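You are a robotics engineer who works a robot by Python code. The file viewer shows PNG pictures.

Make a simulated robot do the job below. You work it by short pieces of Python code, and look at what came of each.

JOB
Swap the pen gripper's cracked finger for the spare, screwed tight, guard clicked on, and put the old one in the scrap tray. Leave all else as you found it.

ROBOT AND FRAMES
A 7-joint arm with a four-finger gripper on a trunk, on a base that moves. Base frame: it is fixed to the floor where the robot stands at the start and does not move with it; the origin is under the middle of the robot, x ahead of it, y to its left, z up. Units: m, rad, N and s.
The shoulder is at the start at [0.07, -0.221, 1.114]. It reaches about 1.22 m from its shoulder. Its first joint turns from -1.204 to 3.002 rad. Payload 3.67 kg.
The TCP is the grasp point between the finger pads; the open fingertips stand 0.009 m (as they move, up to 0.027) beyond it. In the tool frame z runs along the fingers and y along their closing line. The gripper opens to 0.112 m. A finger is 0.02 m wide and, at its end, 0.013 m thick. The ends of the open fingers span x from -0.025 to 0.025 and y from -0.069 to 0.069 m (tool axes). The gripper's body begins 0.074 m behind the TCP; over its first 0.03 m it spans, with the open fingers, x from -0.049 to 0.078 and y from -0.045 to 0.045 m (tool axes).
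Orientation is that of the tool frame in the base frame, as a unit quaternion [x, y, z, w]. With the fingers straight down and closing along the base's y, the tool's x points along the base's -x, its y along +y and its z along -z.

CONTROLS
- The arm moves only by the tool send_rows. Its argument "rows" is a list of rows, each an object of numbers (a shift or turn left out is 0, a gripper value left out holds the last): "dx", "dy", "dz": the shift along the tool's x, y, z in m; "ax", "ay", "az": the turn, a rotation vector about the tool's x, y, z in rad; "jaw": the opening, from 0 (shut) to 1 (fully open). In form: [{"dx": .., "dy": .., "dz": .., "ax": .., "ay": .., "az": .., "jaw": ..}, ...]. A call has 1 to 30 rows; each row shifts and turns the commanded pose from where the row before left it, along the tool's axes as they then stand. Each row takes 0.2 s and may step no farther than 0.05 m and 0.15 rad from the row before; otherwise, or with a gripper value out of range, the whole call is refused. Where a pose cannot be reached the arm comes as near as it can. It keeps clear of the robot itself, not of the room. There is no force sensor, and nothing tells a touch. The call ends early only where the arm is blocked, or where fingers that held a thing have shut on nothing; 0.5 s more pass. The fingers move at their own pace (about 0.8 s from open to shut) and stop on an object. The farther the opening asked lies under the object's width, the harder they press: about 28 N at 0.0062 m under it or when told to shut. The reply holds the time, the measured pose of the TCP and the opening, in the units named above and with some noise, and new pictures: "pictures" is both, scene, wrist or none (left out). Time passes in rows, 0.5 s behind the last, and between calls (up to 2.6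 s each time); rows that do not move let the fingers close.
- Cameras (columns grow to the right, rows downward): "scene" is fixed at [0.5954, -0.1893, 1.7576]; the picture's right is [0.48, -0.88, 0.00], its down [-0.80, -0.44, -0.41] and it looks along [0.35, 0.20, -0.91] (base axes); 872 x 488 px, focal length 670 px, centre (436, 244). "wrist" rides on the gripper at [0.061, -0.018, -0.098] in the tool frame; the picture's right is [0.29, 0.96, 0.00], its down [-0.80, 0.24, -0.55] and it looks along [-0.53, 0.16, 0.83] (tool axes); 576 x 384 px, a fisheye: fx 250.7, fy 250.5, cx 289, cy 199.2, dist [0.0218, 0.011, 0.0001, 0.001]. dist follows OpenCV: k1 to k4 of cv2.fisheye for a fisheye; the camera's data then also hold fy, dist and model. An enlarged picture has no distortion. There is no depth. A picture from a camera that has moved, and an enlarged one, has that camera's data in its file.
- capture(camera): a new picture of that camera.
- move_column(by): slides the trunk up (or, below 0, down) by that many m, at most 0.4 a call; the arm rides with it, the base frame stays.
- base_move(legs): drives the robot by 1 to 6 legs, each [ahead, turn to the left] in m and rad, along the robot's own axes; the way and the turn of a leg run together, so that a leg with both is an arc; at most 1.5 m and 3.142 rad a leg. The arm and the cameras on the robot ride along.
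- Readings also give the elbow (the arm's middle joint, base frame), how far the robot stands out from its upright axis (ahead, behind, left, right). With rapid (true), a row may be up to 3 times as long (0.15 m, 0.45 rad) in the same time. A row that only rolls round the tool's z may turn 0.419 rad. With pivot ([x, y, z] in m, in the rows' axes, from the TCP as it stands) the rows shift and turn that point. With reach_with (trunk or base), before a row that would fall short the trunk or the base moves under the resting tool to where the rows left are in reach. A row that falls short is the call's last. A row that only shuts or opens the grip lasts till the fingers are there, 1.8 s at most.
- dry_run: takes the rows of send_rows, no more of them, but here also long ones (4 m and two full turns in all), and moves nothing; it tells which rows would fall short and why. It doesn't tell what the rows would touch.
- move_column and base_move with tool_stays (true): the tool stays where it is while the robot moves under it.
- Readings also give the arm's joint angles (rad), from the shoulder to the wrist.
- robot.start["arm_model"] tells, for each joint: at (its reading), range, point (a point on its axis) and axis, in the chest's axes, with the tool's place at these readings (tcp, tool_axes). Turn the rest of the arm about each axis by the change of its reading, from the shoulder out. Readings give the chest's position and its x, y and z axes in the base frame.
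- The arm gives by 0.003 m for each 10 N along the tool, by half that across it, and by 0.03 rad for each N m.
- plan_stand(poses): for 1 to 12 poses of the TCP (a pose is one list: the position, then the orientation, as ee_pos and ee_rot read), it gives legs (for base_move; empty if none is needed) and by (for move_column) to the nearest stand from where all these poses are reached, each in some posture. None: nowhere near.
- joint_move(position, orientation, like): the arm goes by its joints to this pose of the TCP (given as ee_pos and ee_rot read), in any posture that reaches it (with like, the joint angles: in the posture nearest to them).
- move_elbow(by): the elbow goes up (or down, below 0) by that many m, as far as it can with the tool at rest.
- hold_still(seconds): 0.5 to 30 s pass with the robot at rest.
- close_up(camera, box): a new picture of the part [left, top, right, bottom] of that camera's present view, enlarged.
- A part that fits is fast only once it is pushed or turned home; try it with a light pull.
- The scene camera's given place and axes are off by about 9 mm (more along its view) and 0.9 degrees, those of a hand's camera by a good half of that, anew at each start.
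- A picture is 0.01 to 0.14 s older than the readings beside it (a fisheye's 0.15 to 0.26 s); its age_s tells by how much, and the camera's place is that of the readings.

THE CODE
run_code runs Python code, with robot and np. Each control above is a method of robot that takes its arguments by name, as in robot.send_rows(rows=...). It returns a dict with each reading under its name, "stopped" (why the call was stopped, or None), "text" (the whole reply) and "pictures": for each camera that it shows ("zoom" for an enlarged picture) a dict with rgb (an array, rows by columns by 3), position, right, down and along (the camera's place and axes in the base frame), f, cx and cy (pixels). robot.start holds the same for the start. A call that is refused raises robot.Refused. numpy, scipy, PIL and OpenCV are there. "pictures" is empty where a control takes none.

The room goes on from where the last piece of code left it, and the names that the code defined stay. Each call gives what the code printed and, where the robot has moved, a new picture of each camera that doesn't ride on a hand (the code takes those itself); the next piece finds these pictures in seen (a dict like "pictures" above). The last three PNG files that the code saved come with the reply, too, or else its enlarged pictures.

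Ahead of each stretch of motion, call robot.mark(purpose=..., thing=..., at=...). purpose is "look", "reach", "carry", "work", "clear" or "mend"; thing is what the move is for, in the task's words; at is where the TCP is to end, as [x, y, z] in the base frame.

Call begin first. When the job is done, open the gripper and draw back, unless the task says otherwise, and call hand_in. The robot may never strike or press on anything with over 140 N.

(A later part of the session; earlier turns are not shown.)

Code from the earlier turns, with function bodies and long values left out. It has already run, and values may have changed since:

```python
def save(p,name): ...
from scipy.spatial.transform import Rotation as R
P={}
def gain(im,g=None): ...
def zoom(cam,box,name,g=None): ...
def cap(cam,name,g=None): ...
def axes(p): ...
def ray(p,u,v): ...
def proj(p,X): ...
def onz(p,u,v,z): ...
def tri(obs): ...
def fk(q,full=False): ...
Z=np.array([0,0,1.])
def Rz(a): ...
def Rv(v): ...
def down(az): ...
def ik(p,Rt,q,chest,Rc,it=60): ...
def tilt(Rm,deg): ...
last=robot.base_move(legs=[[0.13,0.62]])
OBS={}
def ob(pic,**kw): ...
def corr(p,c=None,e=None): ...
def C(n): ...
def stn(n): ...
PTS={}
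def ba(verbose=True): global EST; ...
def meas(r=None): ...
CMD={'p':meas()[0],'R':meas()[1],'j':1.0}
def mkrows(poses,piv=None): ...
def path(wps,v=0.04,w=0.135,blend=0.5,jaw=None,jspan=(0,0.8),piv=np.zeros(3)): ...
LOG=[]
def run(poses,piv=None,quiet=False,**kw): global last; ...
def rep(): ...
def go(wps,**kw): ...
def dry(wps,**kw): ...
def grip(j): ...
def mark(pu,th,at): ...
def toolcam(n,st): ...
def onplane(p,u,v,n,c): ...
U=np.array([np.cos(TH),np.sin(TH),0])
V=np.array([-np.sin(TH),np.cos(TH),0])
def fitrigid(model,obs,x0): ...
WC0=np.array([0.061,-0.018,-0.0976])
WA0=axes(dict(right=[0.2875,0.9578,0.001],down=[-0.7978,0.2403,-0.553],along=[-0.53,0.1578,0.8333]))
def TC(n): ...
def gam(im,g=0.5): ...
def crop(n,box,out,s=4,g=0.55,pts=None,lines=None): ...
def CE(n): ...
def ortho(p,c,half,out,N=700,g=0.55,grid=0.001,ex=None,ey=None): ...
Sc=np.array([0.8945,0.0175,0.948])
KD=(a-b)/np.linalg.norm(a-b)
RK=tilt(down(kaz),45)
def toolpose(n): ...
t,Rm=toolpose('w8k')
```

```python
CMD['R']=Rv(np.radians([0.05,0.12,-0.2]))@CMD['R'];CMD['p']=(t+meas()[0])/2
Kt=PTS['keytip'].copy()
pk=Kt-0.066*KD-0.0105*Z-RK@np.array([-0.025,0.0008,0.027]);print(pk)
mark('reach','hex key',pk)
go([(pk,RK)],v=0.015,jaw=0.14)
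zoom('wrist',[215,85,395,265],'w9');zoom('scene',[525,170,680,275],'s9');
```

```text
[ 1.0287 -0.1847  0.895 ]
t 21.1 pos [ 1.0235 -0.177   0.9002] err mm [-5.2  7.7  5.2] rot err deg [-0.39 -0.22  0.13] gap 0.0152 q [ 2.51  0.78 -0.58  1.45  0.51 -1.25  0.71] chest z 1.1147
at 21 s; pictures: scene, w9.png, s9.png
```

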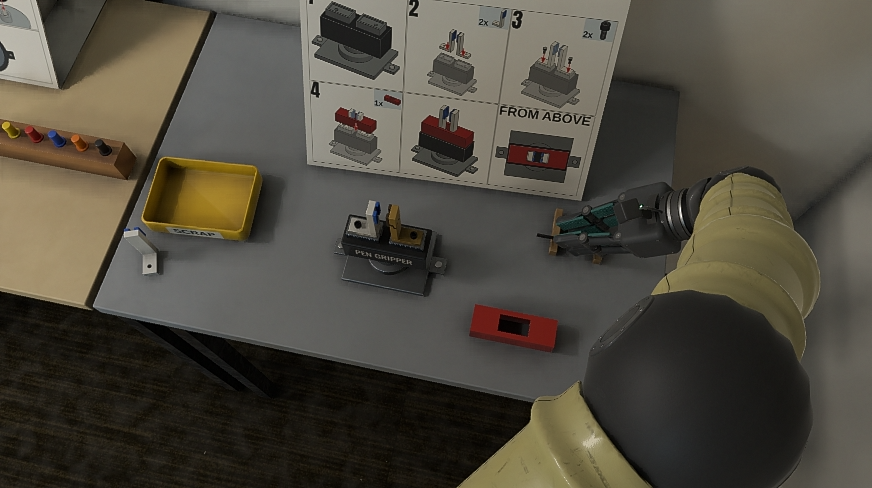

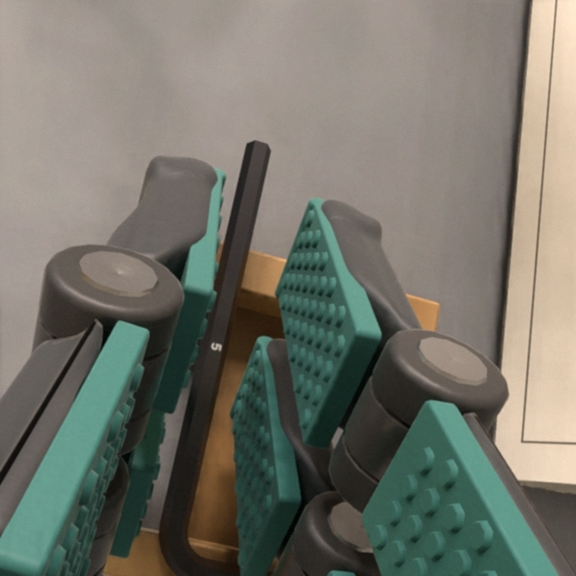

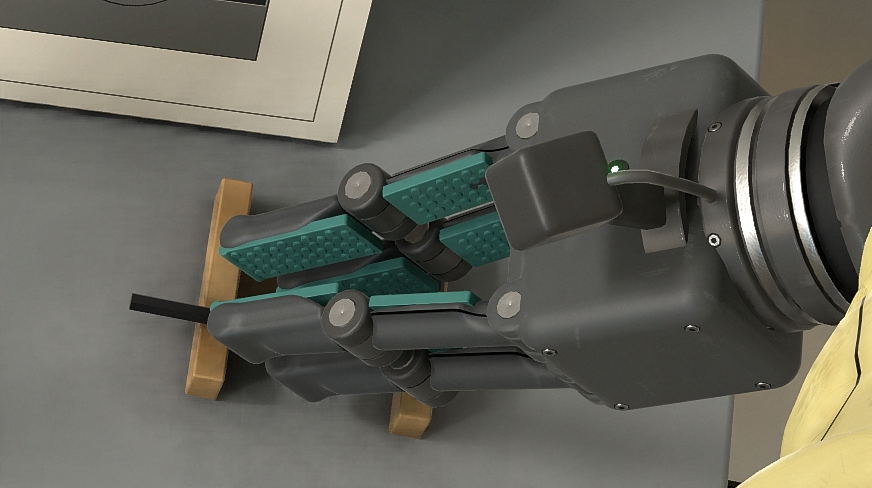

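```python
for c,l in LOG[-4:]:
    Rc=np.array(l['chest axes']).T
    print(l['time_s'],l['robot x, y, heading'],l['chest position'],l['chest axes'][2],l['ee_pos'],np.array(l['chest position'])+Rc@fk(l['joint angles'])[0],c['p'])
print(last['text'])
last=robot.hold_still(seconds=0.5);print(last['text'])
```

```text
16.0 [0.1182, 0.0386, 0.63] [0.1206, 0.039, 1.1155] [-0.0005, -0.0001, 1.0] [0.8668, -0.1514, 0.8995] [ 0.8668 -0.1512  0.9001] [ 0.8683 -0.1509  0.8945]
16.8 [0.1182, 0.0386, 0.63] [0.1223, 0.0392, 1.1136] [0.0, -0.0001, 1.0] [0.8675, -0.151, 0.893] [ 0.8676 -0.15    0.8937] [ 0.8683 -0.1509  0.8945]
19.0 [0.1182, 0.0385, 0.63] [0.1311, 0.0274, 1.1171] [0.0077, -0.0101, 0.9999] [1.0313, -0.1861, 0.9393] [ 1.0328 -0.1869  0.9404] [ 1.0296 -0.184   0.9413]
21.1 [0.1182, 0.0386, 0.63] [0.123, 0.0396, 1.1147] [0.0004, 0.0, 1.0] [1.0235, -0.177, 0.9002] [ 1.0248 -0.1756  0.9003] [ 1.0287 -0.1847  0.895 ]
time_s: 21.1
ee_pos: [1.0235, -0.177, 0.9002]
ee_rot: [0.545, 0.748, 0.224, -0.306]
finger_gap: 0.0152
joint angles: [2.513, 0.78, -0.581, 1.452, 0.506, -1.248, 0.71]
elbow: [0.7224, -0.2716, 1.384]
joints allow a turn about the tool's z of: [2.618, -4.189]
trunk travel left (down, up): [-0.562, 0.278]
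robot x, y, heading: [0.1182, 0.0386, 0.63]
stands out: [0.635, 0.28, 0.3, 0.914]
chest position: [0.123, 0.0396, 1.1147]
chest axes: [[0.8093, 0.5874, -0.0003], [-0.5874, 0.8093, 0.0002], [0.0004, 0.0, 1.0]]
time_s: 21.6
ee_pos: [1.0273, -0.1818, 0.8947]
ee_rot: [0.545, 0.746, 0.224, -0.309]
finger_gap: 0.0152
joint angles: [2.512, 0.784, -0.579, 1.449, 0.506, -1.25, 0.709]
elbow: [0.7193, -0.2698, 1.3854]
trunk travel left (down, up): [-0.562, 0.278]
robot x, y, heading: [0.1182, 0.0386, 0.63]
stands out: [0.635, 0.28, 0.3, 0.922]
chest position: [0.1263, 0.0335, 1.116]
chest axes: [[0.8093, 0.5874, -0.0002], [-0.5873, 0.8093, 0.0065], [0.004, -0.0051, 1.0]]
at 22 s; pictures: scene
```

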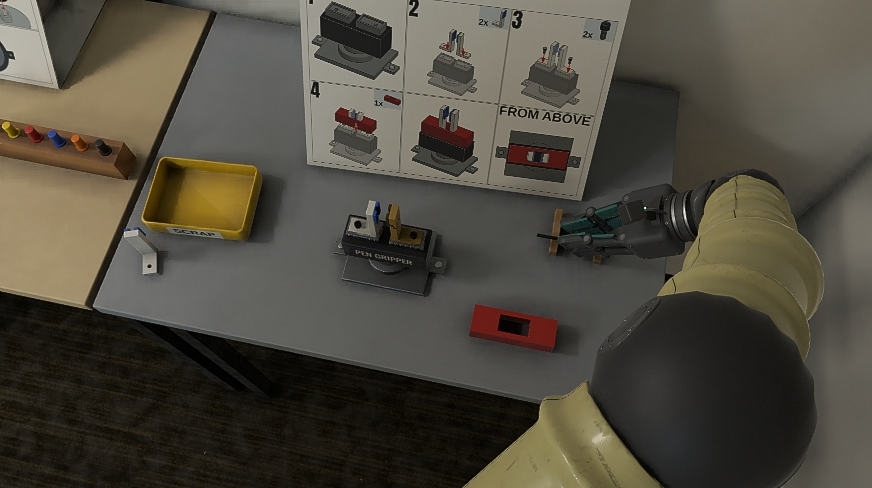

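```python
for i in range(6):
    last=robot.hold_still(seconds=0.5);print(last['time_s'],last['ee_pos'],last['chest position'],last['chest axes'][2],last['joint angles'])
zoom('wrist',[215,85,395,265],'w9');zoom('scene',[525,170,680,275],'s9');
```

```text
22.1 [1.0263, -0.179, 0.899] [0.1261, 0.0338, 1.116] [0.0038, -0.0048, 1.0] [2.52, 0.777, -0.585, 1.459, 0.506, -1.244, 0.709]
22.6 [1.0261, -0.1802, 0.8979] [0.1228, 0.0373, 1.114] [0.0007, -0.0007, 1.0] [2.506, 0.787, -0.578, 1.442, 0.504, -1.255, 0.709]
23.1 [1.0269, -0.1813, 0.8967] [0.125, 0.0342, 1.1156] [0.0033, -0.0041, 1.0] [2.513, 0.782, -0.581, 1.45, 0.506, -1.25, 0.709]
23.6 [1.0261, -0.1786, 0.8984] [0.1227, 0.0371, 1.1136] [0.0011, -0.001, 1.0] [2.512, 0.784, -0.579, 1.447, 0.506, -1.251, 0.709]
24.1 [1.0274, -0.1809, 0.8962] [0.1231, 0.0375, 1.1139] [0.0019, -0.0021, 1.0] [2.508, 0.787, -0.578, 1.442, 0.504, -1.255, 0.709]
24.6 [1.0259, -0.1807, 0.8973] [0.123, 0.0376, 1.1139] [0.0018, -0.002, 1.0] [2.512, 0.784, -0.579, 1.447, 0.506, -1.251, 0.709]
at 25 s; pictures: scene, w9.png, s9.png
```

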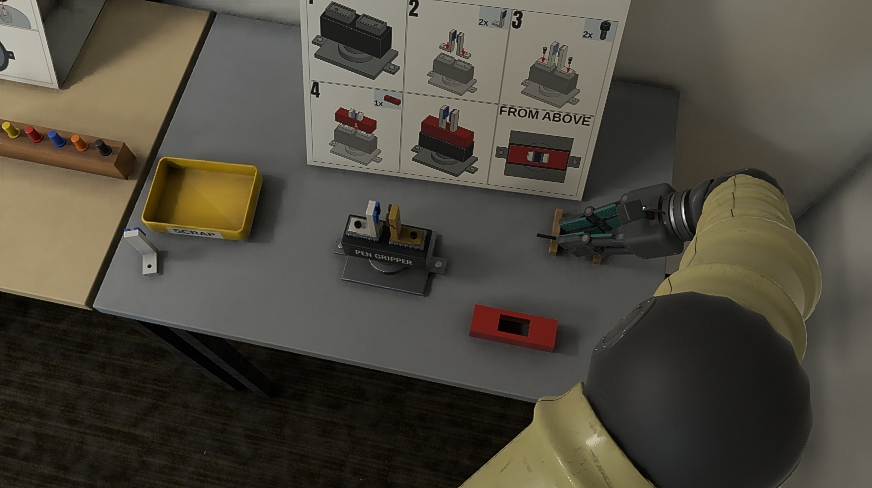

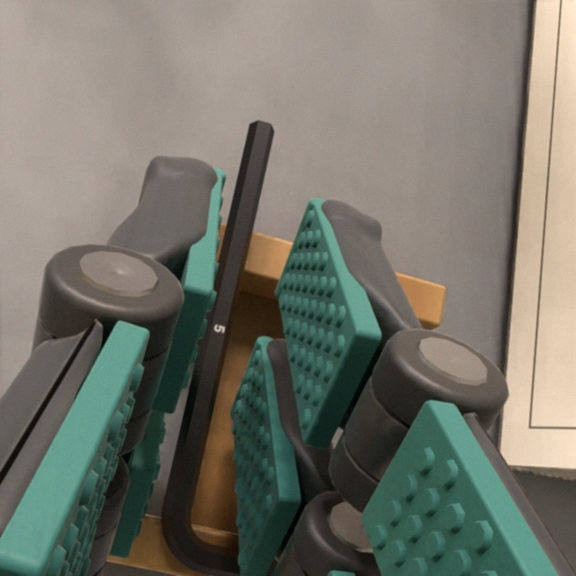

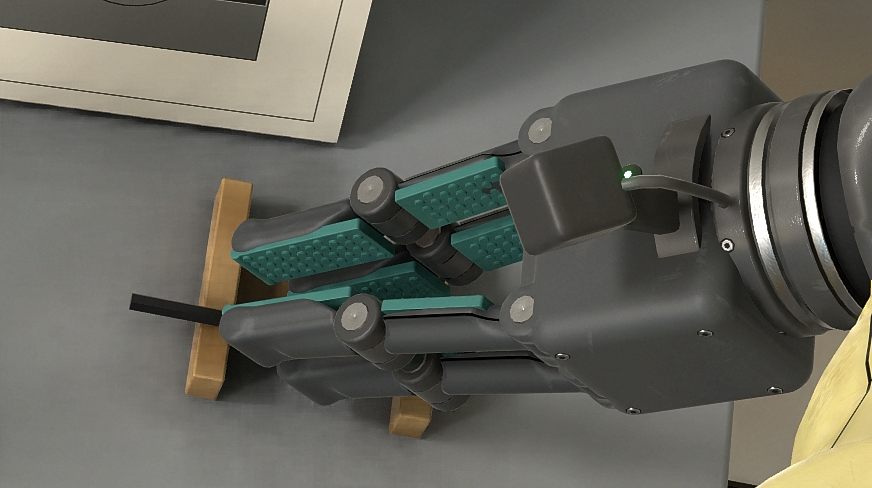

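```python
CMD['p']=np.array([1.0265,-0.1805,0.8973])
mark('reach','hex key',pk)
go([(CMD['p']-0.0025*Z-0.002*KD+0.0005*U,None)],v=0.0012)
grip(0.0);KG=(dict(CMD),meas());print(last['chest axes'][2])
zoom('wrist',[215,85,395,265],'w10');zoom('scene',[525,170,680,275],'s10');
```

```text
t 26.3 pos [ 1.0291 -0.1849  0.894 ] err mm [ 1.5 -2.6 -0.8] rot err deg [-0.24 -0.01  0.12] gap 0.0152 q [ 2.5   0.79 -0.58  1.43  0.5  -1.26  0.71] chest z 1.1142
t 27.6 pos [ 1.0273 -0.1835  0.8937] err mm [-0.3 -1.2 -1.1] rot err deg [-0.16 -0.01 -0.06] gap 0.0063 q [ 2.5   0.79 -0.58  1.43  0.5  -1.26  0.71] chest z 1.1142
[0.0009, -0.0007, 1.0]
at 28 s; pictures: scene, w10.png, s10.png
```

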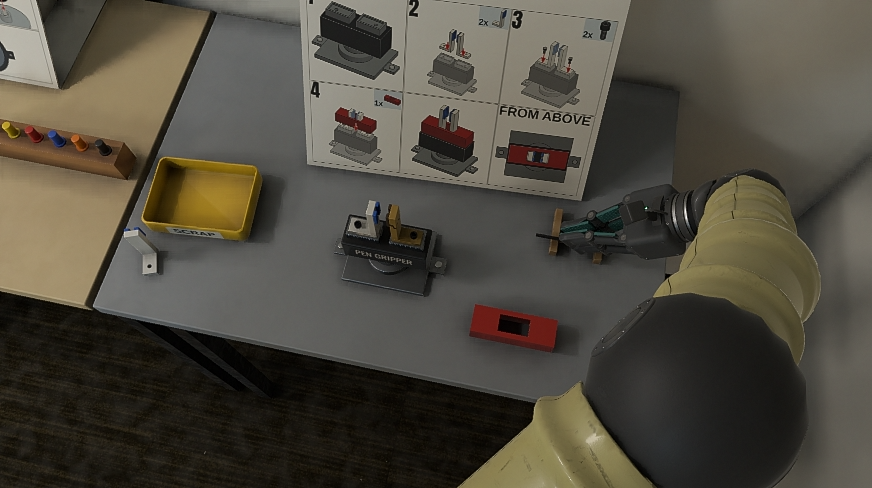

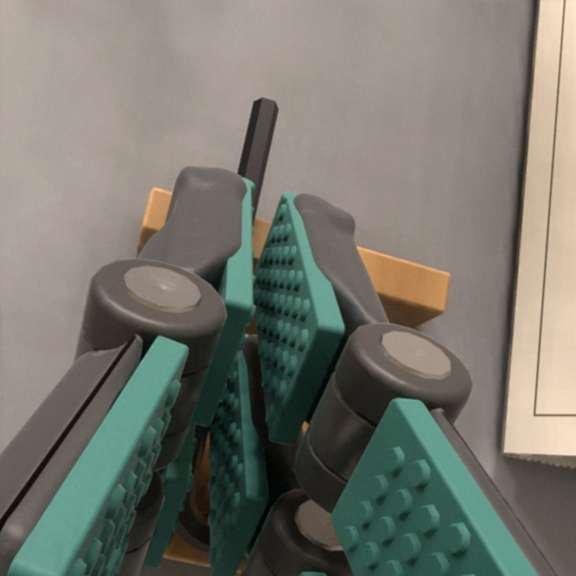

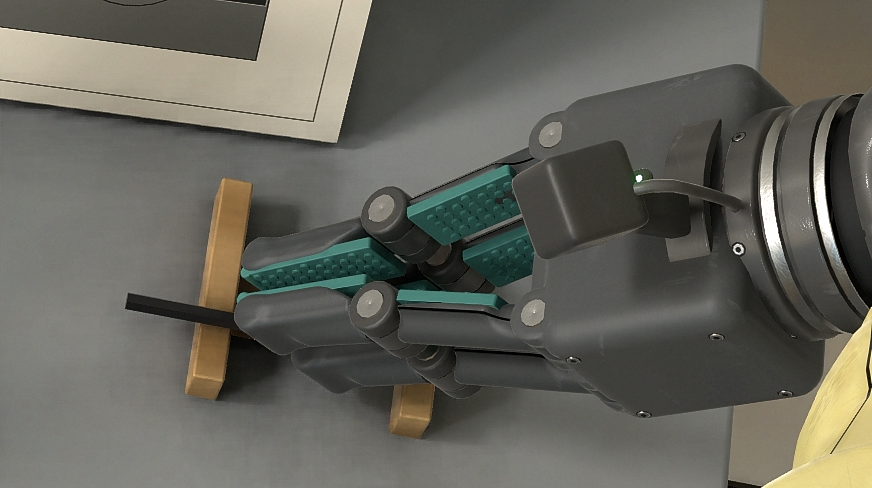

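```python
ob('w10',kt10=(265.5,104),t10=(286,194),h10=(162,287),r2=(450,273),r5=(152,189),postR=(503,455))
ob('s10',kt10=(126.5,301.5),t10=(241,274),h10=(370,303))
ob('w9',keytip=(262,127),lab=(219,328),r2=(445,287),postR=(502,465))
ob('s0key',r5=(303,330),r6=(337,100));ob('w2key',r5=(181,186),r6=(456,245))
# the far top corner seen from the right is the rail's left one
for n in ('w9','w10'): OBS['r6'][n]=OBS['r2'].pop(n)
del OBS['screw']['w6b'];del OBS['jFR']['w6b']
ba(False)
t,Rm=toolpose('w10');print(t,meas()[0],np.degrees(R.from_matrix(Rm@CMD['R'].T).as_rotvec()),PTS['kt10'],PTS['keytip'])
kt=Rm.T@(PTS['kt10']-t);kd=Rm.T@KD;print(kt,kd,Rm.T@(onz(CE('w10'),265.5,104,PTS['keytip'][2])-t),Rm.T@(PTS['t10']-t))
RI=tilt(down(228),-45)
hov=Sc+0.022*Z-0.003*V-RI@kt
def mid(Ra,Rb,s): return Ra@Rv(s*R.from_matrix(Ra.T@Rb).as_rotvec())
w=[(CMD['p']+0.05*Z,None),(CMD['p']*0.55+hov*0.45+0.06*Z,mid(RK,RI,0.5)),(hov,RI)]
pp=path(w,v=0.025)
q=np.array(last['joint angles']);CH=np.array([0.122,0.0398,1.114]);RC=Rz(0.628)
for p_,R_,_ in pp:
    q,e=ik(p_,R_,q,CH,RC);print(np.round(p_+R_@kt,3),np.round(q,2),round(e,4))
dry(w,v=0.025)
```

```text
{'scene': array([-0.0073, -0.0033,  0.0043, -0.0166,  0.0006, -0.0016]), 'wrist': array([ 0.0013, -0.0037,  0.0006, -0.0105,  0.0028,  0.0029])} sd [0.0023 0.0022 0.002  0.0024 0.0023 0.0018 0.0006 0.0008 0.001  0.0019 0.0017 0.0019]
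rms 0.7480137474850711 [('plFR', 'w0grip', np.float64(2.7)), ('plBR', 'w2grip', np.float64(2.0)), ('fFR', 's8', np.float64(2.2)), ('t8c', 's8h', np.float64(2.1))]
[ 1.0279 -0.1828  0.8938] [ 1.0273 -0.1835  0.8937] [-0.1245 -0.0286  0.0914] [ 1.0084 -0.1188  0.8672] [ 1.0088 -0.1202  0.8675]
[0.0287 0.0009 0.066 ] [0.7087 0.0016 0.7055] [0.0288 0.001  0.0657] [0.0239 0.0047 0.0265]
[ 1.008 -0.118  0.883] [ 2.52  0.78 -0.59  1.43  0.5  -1.28  0.72] 0.0
[ 1.007 -0.118  0.907] [ 2.56  0.76 -0.61  1.44  0.5  -1.3   0.73] 0.0
[ 1.002 -0.114  0.921] [ 2.59  0.74 -0.62  1.47  0.48 -1.27  0.68] 0.0
[ 0.992 -0.108  0.926] [ 2.63  0.71 -0.62  1.51  0.44 -1.22  0.59] 0.0
[ 0.983 -0.102  0.93 ] [ 2.68  0.69 -0.62  1.56  0.41 -1.15  0.5 ] 0.0
[ 0.974 -0.097  0.935] [ 2.72  0.67 -0.62  1.61  0.37 -1.09  0.41] 0.0
[ 0.966 -0.091  0.939] [ 2.76  0.65 -0.61  1.66  0.33 -1.02  0.33] 0.0
[ 0.959 -0.086  0.944] [ 2.8   0.63 -0.61  1.72  0.3  -0.95  0.24] 0.0
[ 0.953 -0.08   0.948] [ 2.85  0.61 -0.6   1.77  0.26 -0.88  0.16] 0.0
[ 0.947 -0.075  0.953] [ 2.89  0.6  -0.59  1.82  0.22 -0.81  0.09] 0.0
[ 0.941 -0.069  0.958] [ 2.93  0.59 -0.58  1.86  0.19 -0.74  0.01] 0.0
[ 0.935 -0.062  0.96 ] [ 2.97  0.58 -0.57  1.92  0.16 -0.66 -0.07] 0.0002
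[ 0.93  -0.055  0.959] [ 2.97  0.54 -0.58  1.97  0.24 -0.58 -0.25] 0.0037
[ 0.924 -0.047  0.959] [ 2.97  0.5  -0.59  2.02  0.34 -0.52 -0.45] 0.0064
[ 0.919 -0.038  0.96 ] [ 2.97  0.46 -0.59  2.07  0.47 -0.45 -0.69] 0.01
[ 0.914 -0.03   0.96 ] [ 2.97  0.43 -0.59  2.12  0.64 -0.4  -0.95] 0.0142
[ 0.91  -0.02   0.962] [ 2.97  0.4  -0.6   2.17  0.85 -0.37 -1.27] 0.0165
[ 0.906 -0.011  0.963] [ 2.97  0.37 -0.6   2.21  1.11 -0.36 -1.63] 0.0099
[ 0.902 -0.001  0.966] [ 2.97  0.33 -0.6   2.25  1.35 -0.39 -1.97] 0.0007
[0.898 0.009 0.968] [ 2.97  0.32 -0.6   2.29  1.54 -0.42 -2.27] 0.0
[0.895 0.015 0.97 ] [ 2.97  0.31 -0.6   2.31  1.62 -0.44 -2.41] 0.0
every row is in reach
at 28 s; pictures: scene
```

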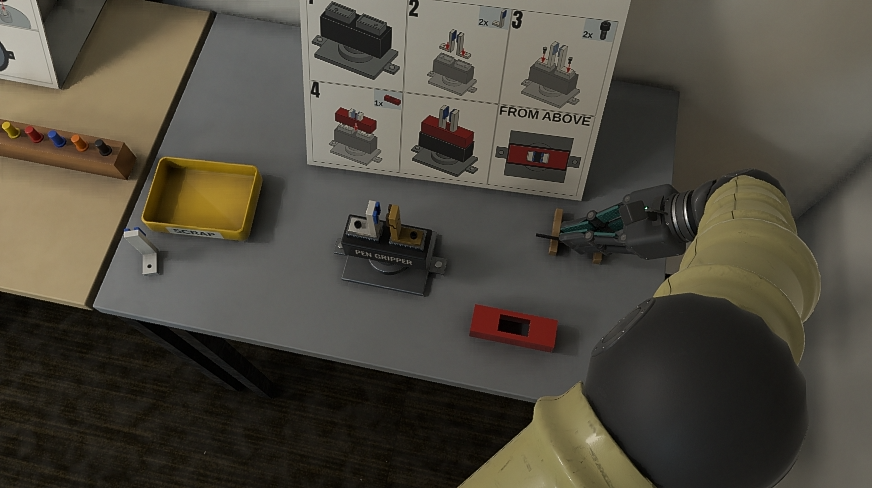

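```python
CMD['p']=np.array([1.028,-0.1835,0.894]);KGp=CMD['p'].copy()
mark('carry','hex key',hov)
w=[(CMD['p']+0.04*Z,None),(CMD['p']*0.55+hov*0.45+0.072*Z,mid(RK,RI,0.5)),(hov,RI)]
go(w,v=0.02,w=0.12);print(last['chest axes'][2])
last=robot.hold_still(seconds=1.0);rep();print(last['chest axes'][2])
cap('wrist','w11f',1.4);zoom('wrist',[235,45,375,185],'w11');zoom('scene',[345,170,475,275],'s11');
```

```text
t 32.9 pos [ 0.878  -0.0055  1.0359] err mm [-0.4  0.1 -1.1] rot err deg [-0.27 -0.22  0.05] gap 0.0063 q [ 2.96  0.3  -0.6   2.31  1.63 -0.45 -2.42] chest z 1.1141
[0.0004, -0.0003, 1.0]
t 33.9 pos [ 0.8762 -0.0054  1.0375] err mm [-2.2  0.2  0.5] rot err deg [-0.37 -0.1   0.12] gap 0.0063 q [ 2.96  0.3  -0.6   2.31  1.63 -0.45 -2.41] chest z 1.1141
[0.0004, -0.0003, 1.0]
at 34 s; pictures: scene, w11f.png, w11.png, s11.png
```

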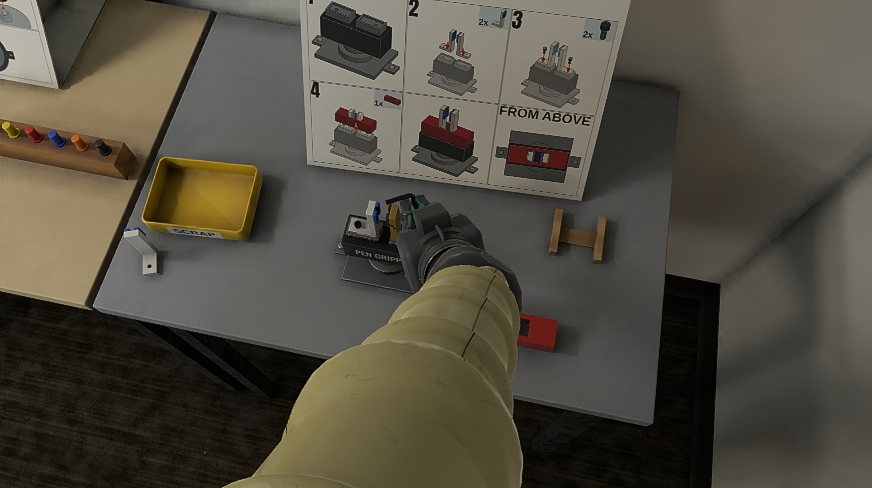

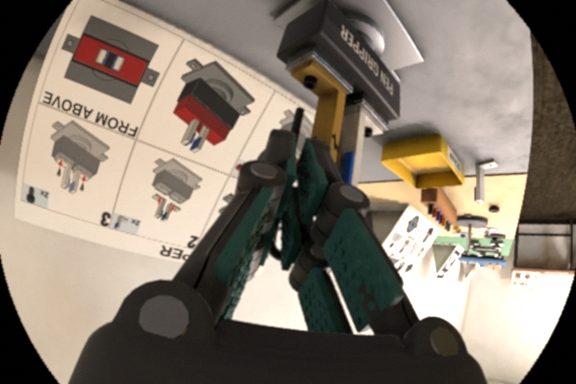

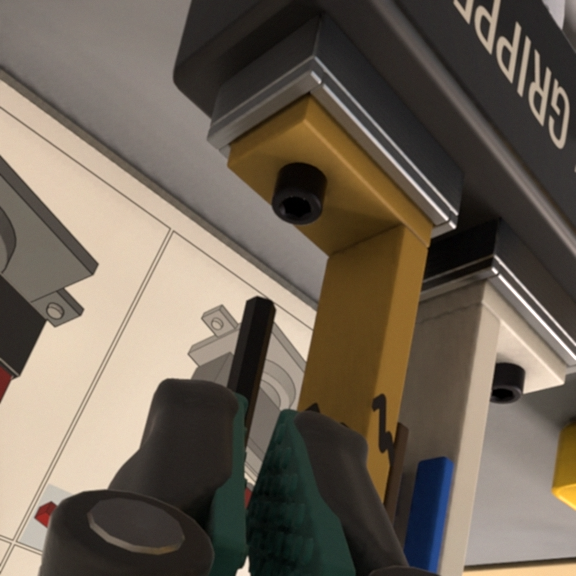

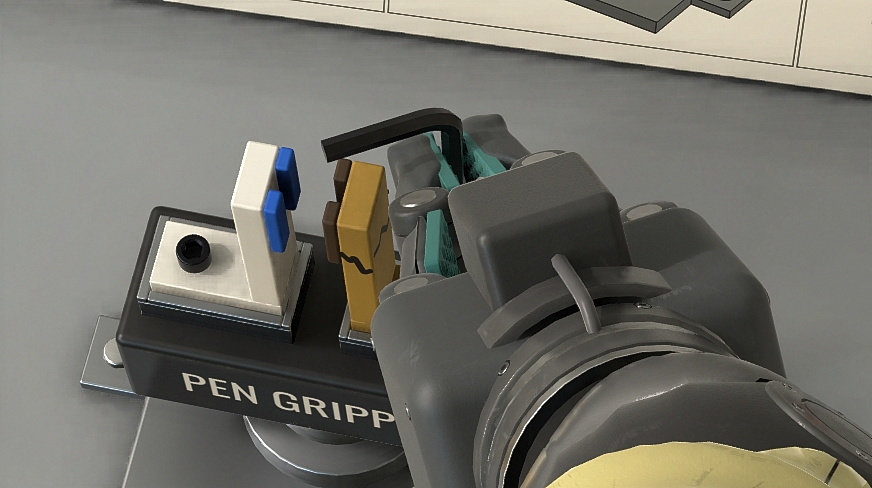

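```python
p=zoom('wrist',[275,60,340,125],'w11b');print(p['f'])
print(proj(TC('w11b'),kt),proj(TC('w11'),kt))
crop('w11b',[200,120,400,500],'a',2.4,pts=[proj(TC('w11b'),kt)])
a_,b_=onz(C('s11'),325,150,1.061),onz(C('s11'),425,119,1.061);print(a_,b_,np.degrees(np.arctan2(*(a_-b_)[[1,0]])))
zoom('wrist',[455,150,520,215],'w11s');
```

```text
1804.5
[220.5747 450.3861] [259.7071 303.5673]
[0.8715 0.0367 1.061 ] [0.891  0.0193 1.061 ] 138.23753612858135
at 34 s; pictures: w11b.png, a.png, w11s.png
```

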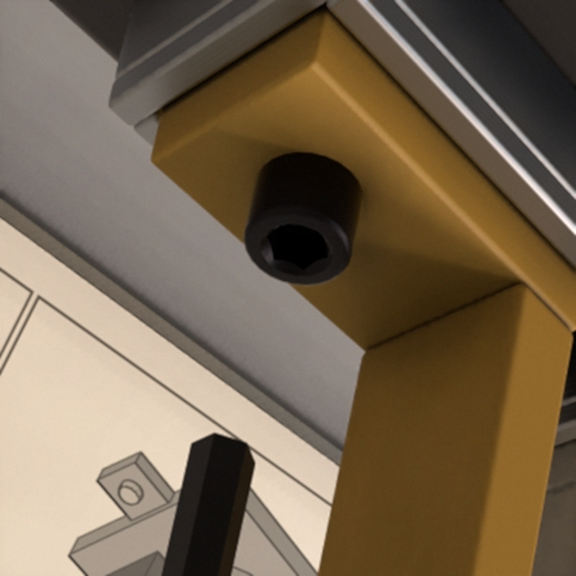

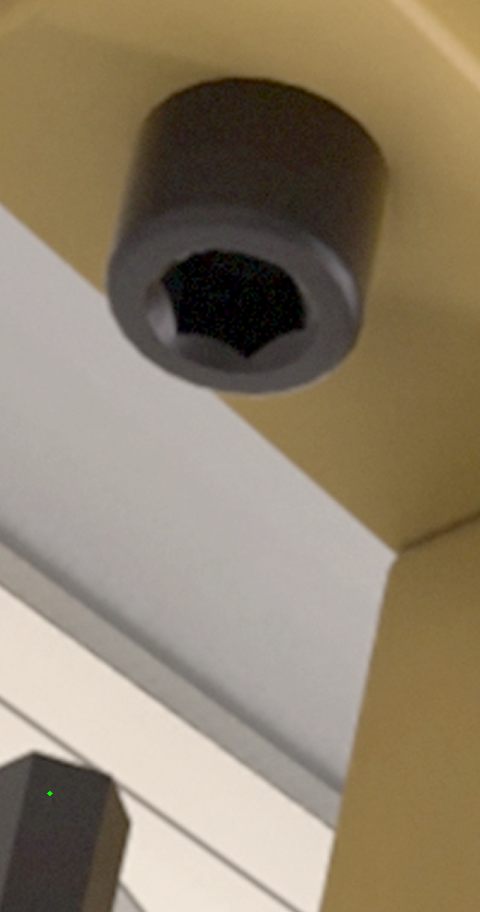

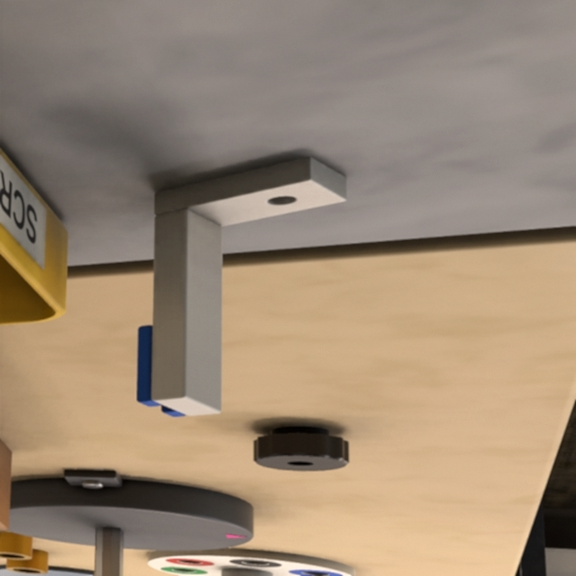

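```python
ob('w11b',screw=(297.3,248.5),fFR=(316,66),fBR=(152,161),uB=(366,350),uF=(523,284))
ob('w6b',screw=(267.5,309.5),fBR=(267,465),uB=(447,106),uF=(271,32),fFR=(88,401))
ob('s8',fBR=(600,237),uB=(471,212),uF=(453,285),screwL=(221.5,194),fFR=(582,309))
ob('w11s',sphole=(282.5,200.5),spf1=(346,201),spf2=(309,178),spt1=(220,412),spt2=(187,397),spt3=(153,402))
ba(False)
for k in ['screw','fFR','fBR','uB','uF','yf','sphole','spf1','spf2','spt1','spt2','spt3']:print(k,PTS[k])
t,Rm=toolpose('w10');kt=Rm.T@(PTS['kt10']-t);kd=Rm.T@KD;print(kt,kd)
o,d=ray(TC('w11b'),222.7,453.5);kt=o+d*((kt-o)@d);print(kt)
t,Rm=toolpose('w11b');print(t,CMD['p'],np.degrees(R.from_matrix(Rm@CMD['R'].T).as_rotvec()))
print('tip',t+Rm@kt,'to go',PTS['screw']-(t+Rm@kt),'key dir',Rm@kd)
# scale check: head 10 mm, key 5.77 across corners
def ang(p,a,b): return np.arccos(ray(p,*a)[1]@ray(p,*b)[1])
print('key width',ang(P['w11b'],(191,444),(254.5,463))*np.linalg.norm(kt-o))
top=t+Rm@(kt-0.092*kd)
crop('s11',[300,90,500,220],'b',4,lines=[(proj(C('s11'),top),proj(C('s11'),top+0.05*Rm@kd)),(proj(C('s11'),top),proj(C('s11'),top+0.033*Rm[:,1]))])
ortho(CE('w11b'),PTS['screw'],0.008,'a');
```

```text
{'scene': array([-0.0088, -0.002 ,  0.0041, -0.0157,  0.0017, -0.001 ]), 'wrist': array([ 0.0005, -0.0042,  0.0003, -0.0106,  0.004 ,  0.0035])} sd [0.002  0.0019 0.0016 0.0021 0.0021 0.0016 0.0004 0.0007 0.0008 0.0018 0.0014 0.0017]
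rms 0.8077383324443382 [('plFR', 'w0grip', np.float64(2.9)), ('plBR', 'w2grip', np.float64(2.2)), ('fFR', 's8', np.float64(3.4)), ('t8c', 's8h', np.float64(2.1))]
screw [0.8925 0.0164 0.9491]
fFR [0.8855 0.0025 0.9446]
fBR [0.9051 0.009  0.9432]
uB [0.8958 0.0375 0.9435]
uF [0.8778 0.0318 0.9439]
yf [0.8778 0.0325 1.0061]
sphole [0.6997 0.3448 0.8578]
spf1 [0.6853 0.3458 0.8576]
spf2 [0.6974 0.3306 0.857 ]
spt1 [0.7091 0.3641 0.9212]
spt2 [0.7206 0.3491 0.9216]
spt3 [0.7272 0.3541 0.9222]
[0.029  0.0002 0.0661] [0.7087 0.0015 0.7055]
[0.0289 0.0005 0.066 ]
[ 0.877  -0.0051  1.0378] [ 0.8784 -0.0056  1.037 ] [-0.1468 -0.2469  0.116 ]
tip [0.8945 0.0146 0.9708] to go [-0.0019  0.0018 -0.0216] key dir [ 0.0016 -0.0032 -1.    ]
key width 0.005696964517248647
at 34 s; pictures: b.png, a.png
```

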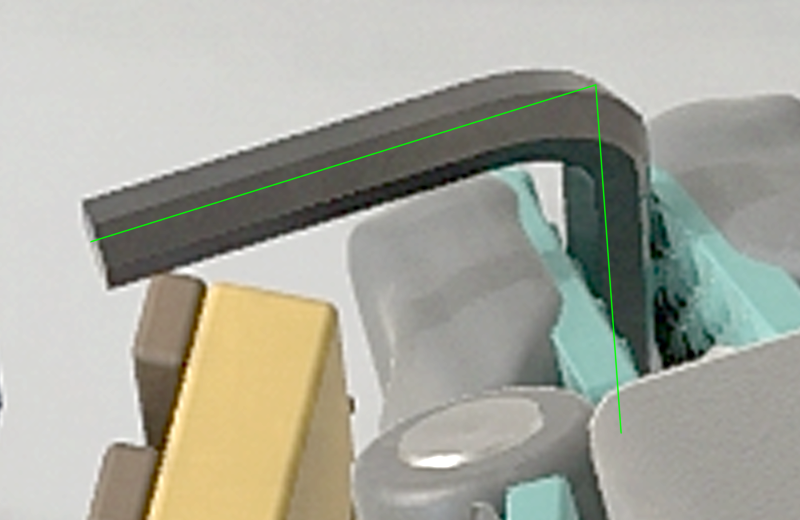

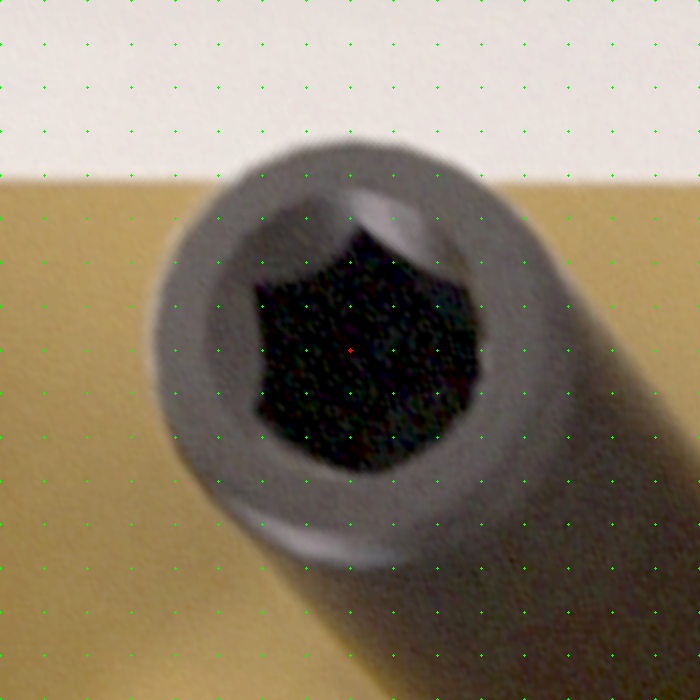

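```python
Sc=PTS['screw']+0.0002*U
d=Sc+0.002*Z-(t+Rm@kt)
mark('carry','hex key',CMD['p']+d)
go([(CMD['p']+d,None)],v=0.007)
zoom('wrist',[268,70,333,135],'w12');zoom('scene',[345,170,475,275],'s12')
def hexlines(p,c,ax,ref,r=0.00289):
    pts=[proj(p,c+Rv(ax*np.radians(60*i))@ref*r) for i in range(7)];return list(zip(pts[:-1],pts[1:]))
crop('w12',[200,200,380,400],'a',4,pts=[proj(TC('w12'),kt+kd*h) for h in (0,0.001,0.002,0.003)],lines=hexlines(TC('w12'),kt+kd*0.002,kd,np.array([0,1.,0])))
```

```text
t 35.1 pos [ 0.8746 -0.0036  1.0166] err mm [-2.   0.1 -0.7] rot err deg [-0.37 -0.1   0.12] gap 0.0063 q [ 2.85  0.21 -0.64  2.33  1.74 -0.59 -2.48] chest z 1.1153
at 35 s; pictures: scene, w12.png, s12.png, a.png
```

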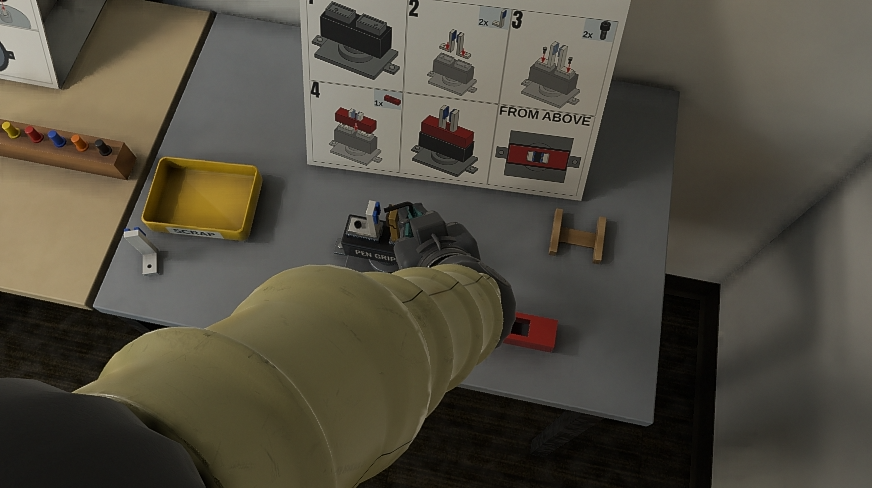

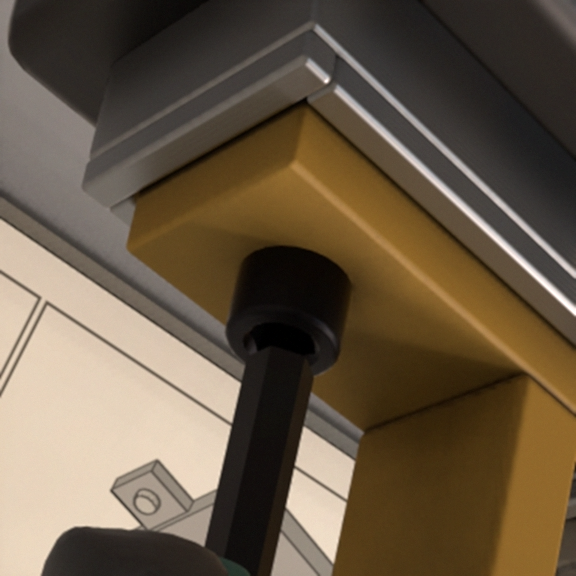

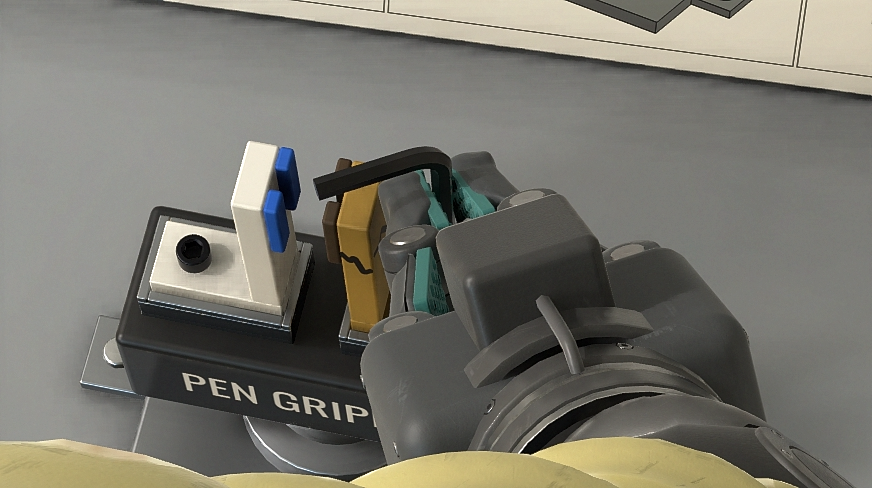

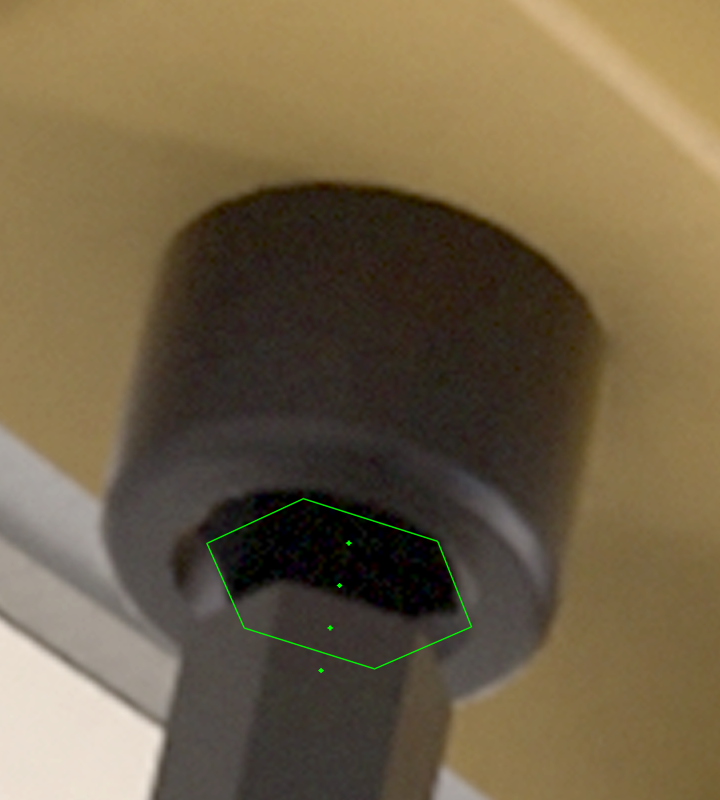

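```python
d=-0.0062*Z-0.00015*CMD['R'][:,1]
mark('work','hex key in the screw',CMD['p']+d)
go([(CMD['p']+d,None)],v=0.002);print(last['chest axes'][2])
zoom('wrist',[268,70,333,135],'w13');zoom('scene',[345,170,475,275],'s13')
crop('w13',[200,240,380,460],'a',3.5,pts=[proj(TC('w13'),kt-kd*h) for h in (0,0.001,0.002,0.003,0.004,0.005)])
```

```text
t 36.3 pos [ 0.8759 -0.0039  1.0125] err mm [-0.8 -0.1  1.4] rot err deg [-0.14 -0.39 -0.08] gap 0.0063 q [ 2.74  0.1  -0.71  2.33  1.78 -0.76 -2.45] chest z 1.1149
[0.0003, 0.0, 1.0]
at 36 s; pictures: scene, w13.png, s13.png, a.png
```

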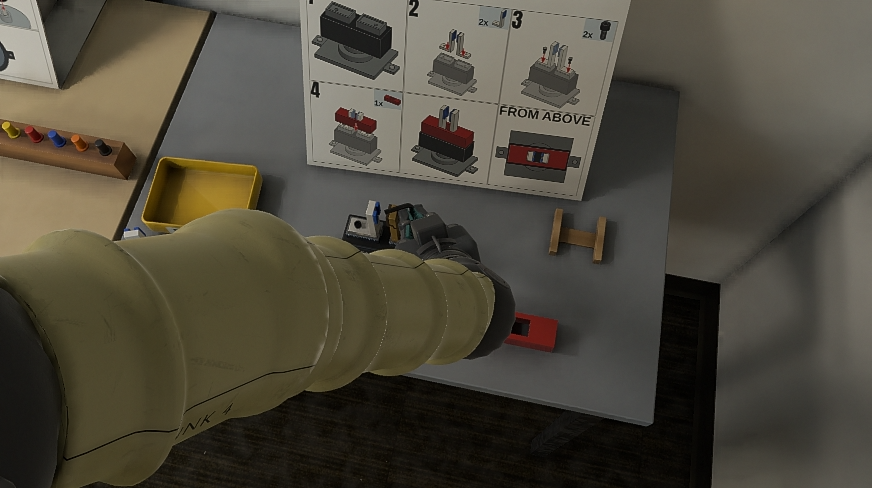

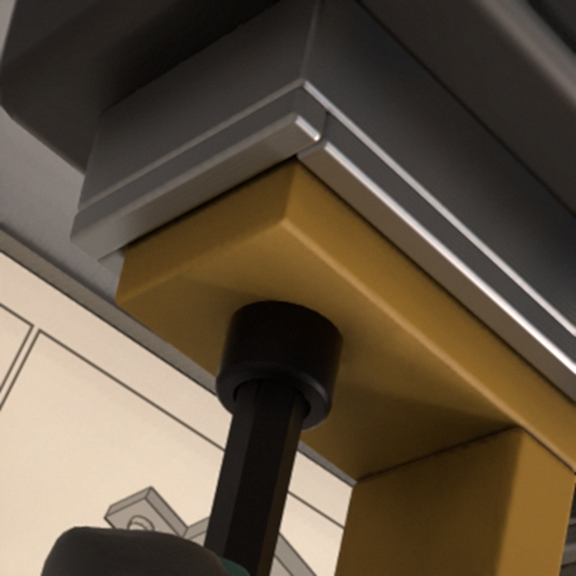

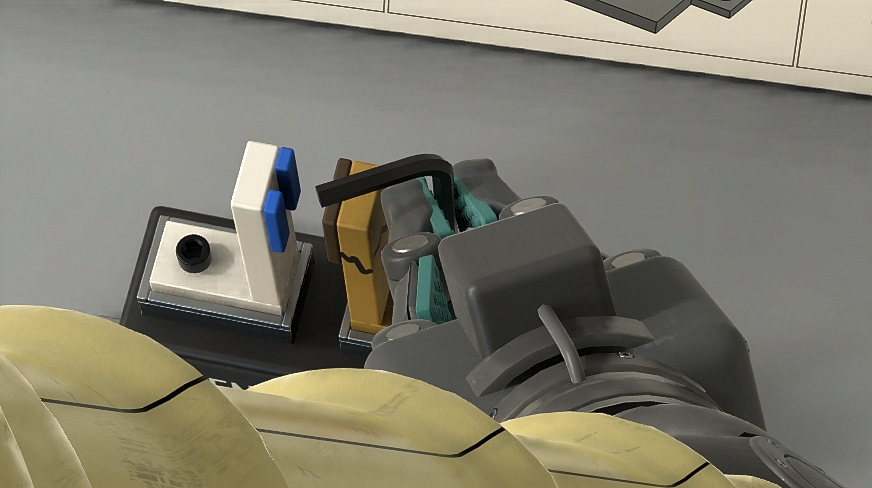

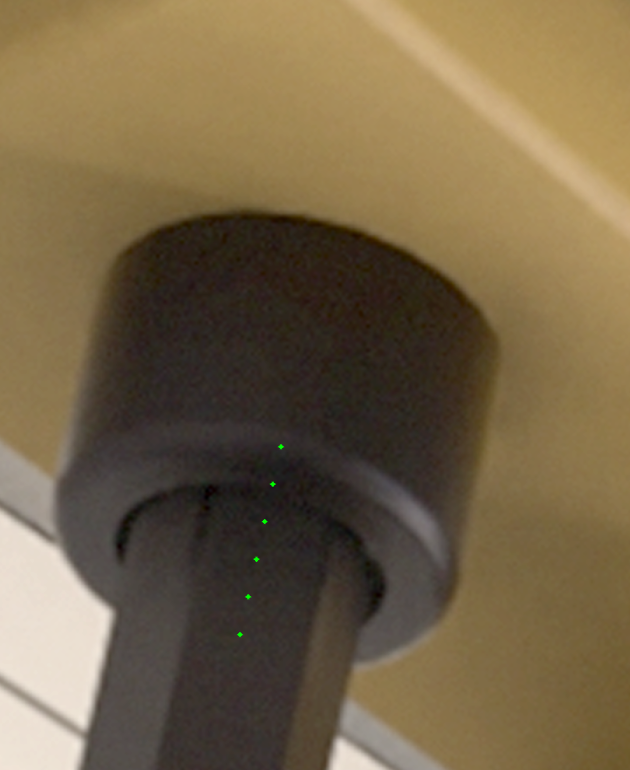

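```python
INS=(dict(CMD),meas(),kt.copy(),kd.copy())
mark('clear','hex key',CMD['p'])
grip(0.116)
zoom('wrist',[268,70,333,135],'w14');zoom('scene',[345,170,475,275],'s14');zoom('wrist',[215,60,395,280],'w14w');
```

```text
t 37.0 pos [ 0.8755 -0.0029  1.0109] err mm [-1.2  0.9 -0.2] rot err deg [-0.29 -0.18  0.01] gap 0.0127 q [ 2.74  0.1  -0.71  2.33  1.78 -0.76 -2.45] chest z 1.1149
at 37 s; pictures: scene, w14.png, s14.png, w14w.png
```

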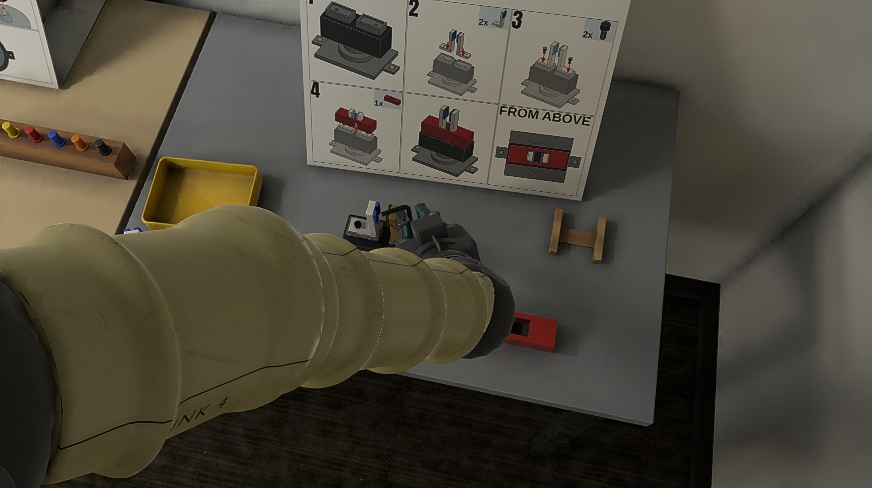

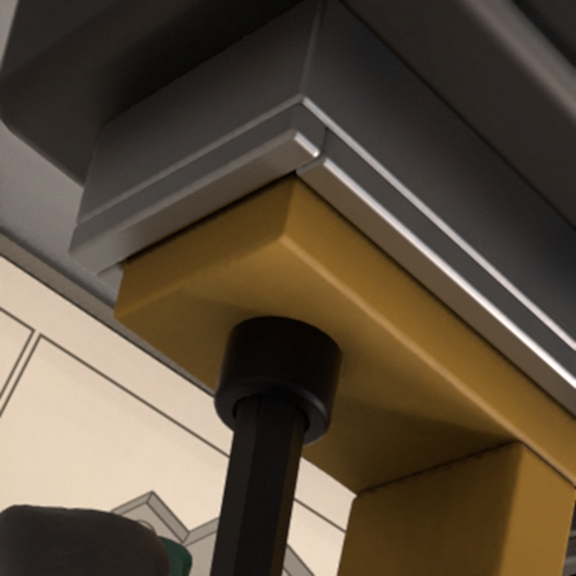

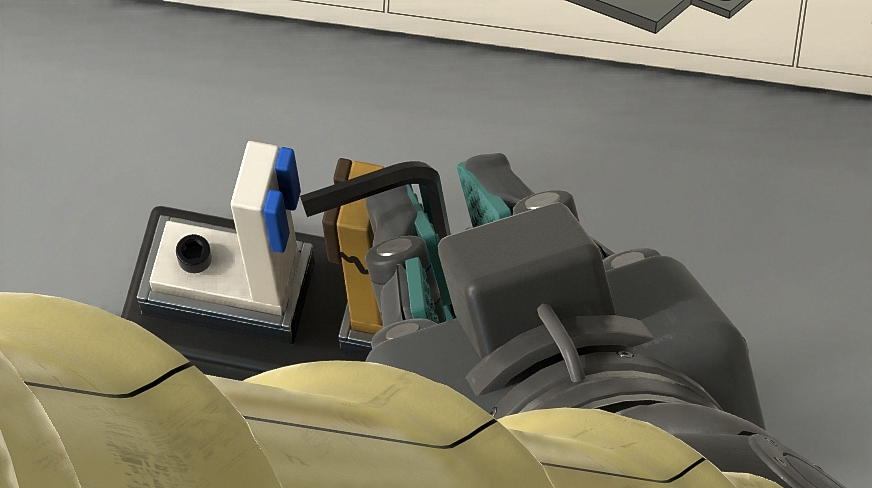

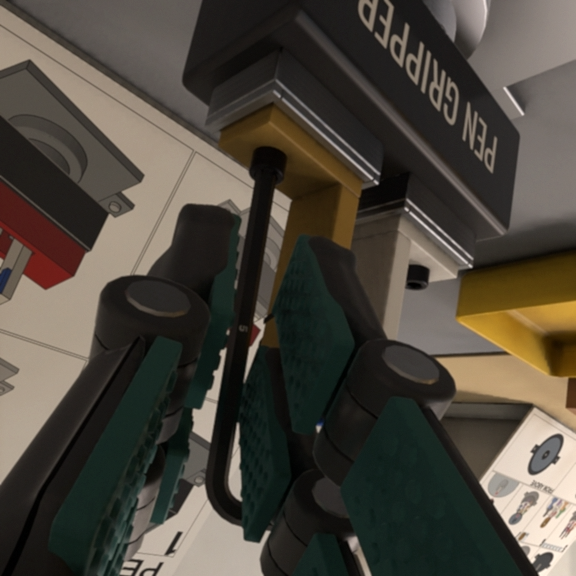

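```python
p1=CMD['p']-0.007*CMD['R'][:,2]
mark('clear','hex key',p1)
run([((CMD['p']+p1)/2,CMD['R'],None),(p1,CMD['R'],None)]+[(p1,CMD['R'],j) for j in (0.15,0.185,0.22,0.255)])
zoom('wrist',[268,70,333,135],'w15');zoom('scene',[345,170,475,275],'s15');zoom('wrist',[215,60,395,280],'w15w');
```

```text
t 38.5 pos [ 0.872  -0.0066  1.0162] err mm [-1.4  0.9  0.1] rot err deg [-0.29 -0.18  0.01] gap 0.0276 q [ 2.71  0.04 -0.75  2.33  1.77 -0.83 -2.42] chest z 1.1146
at 39 s; pictures: scene, w15.png, s15.png, w15w.png
```

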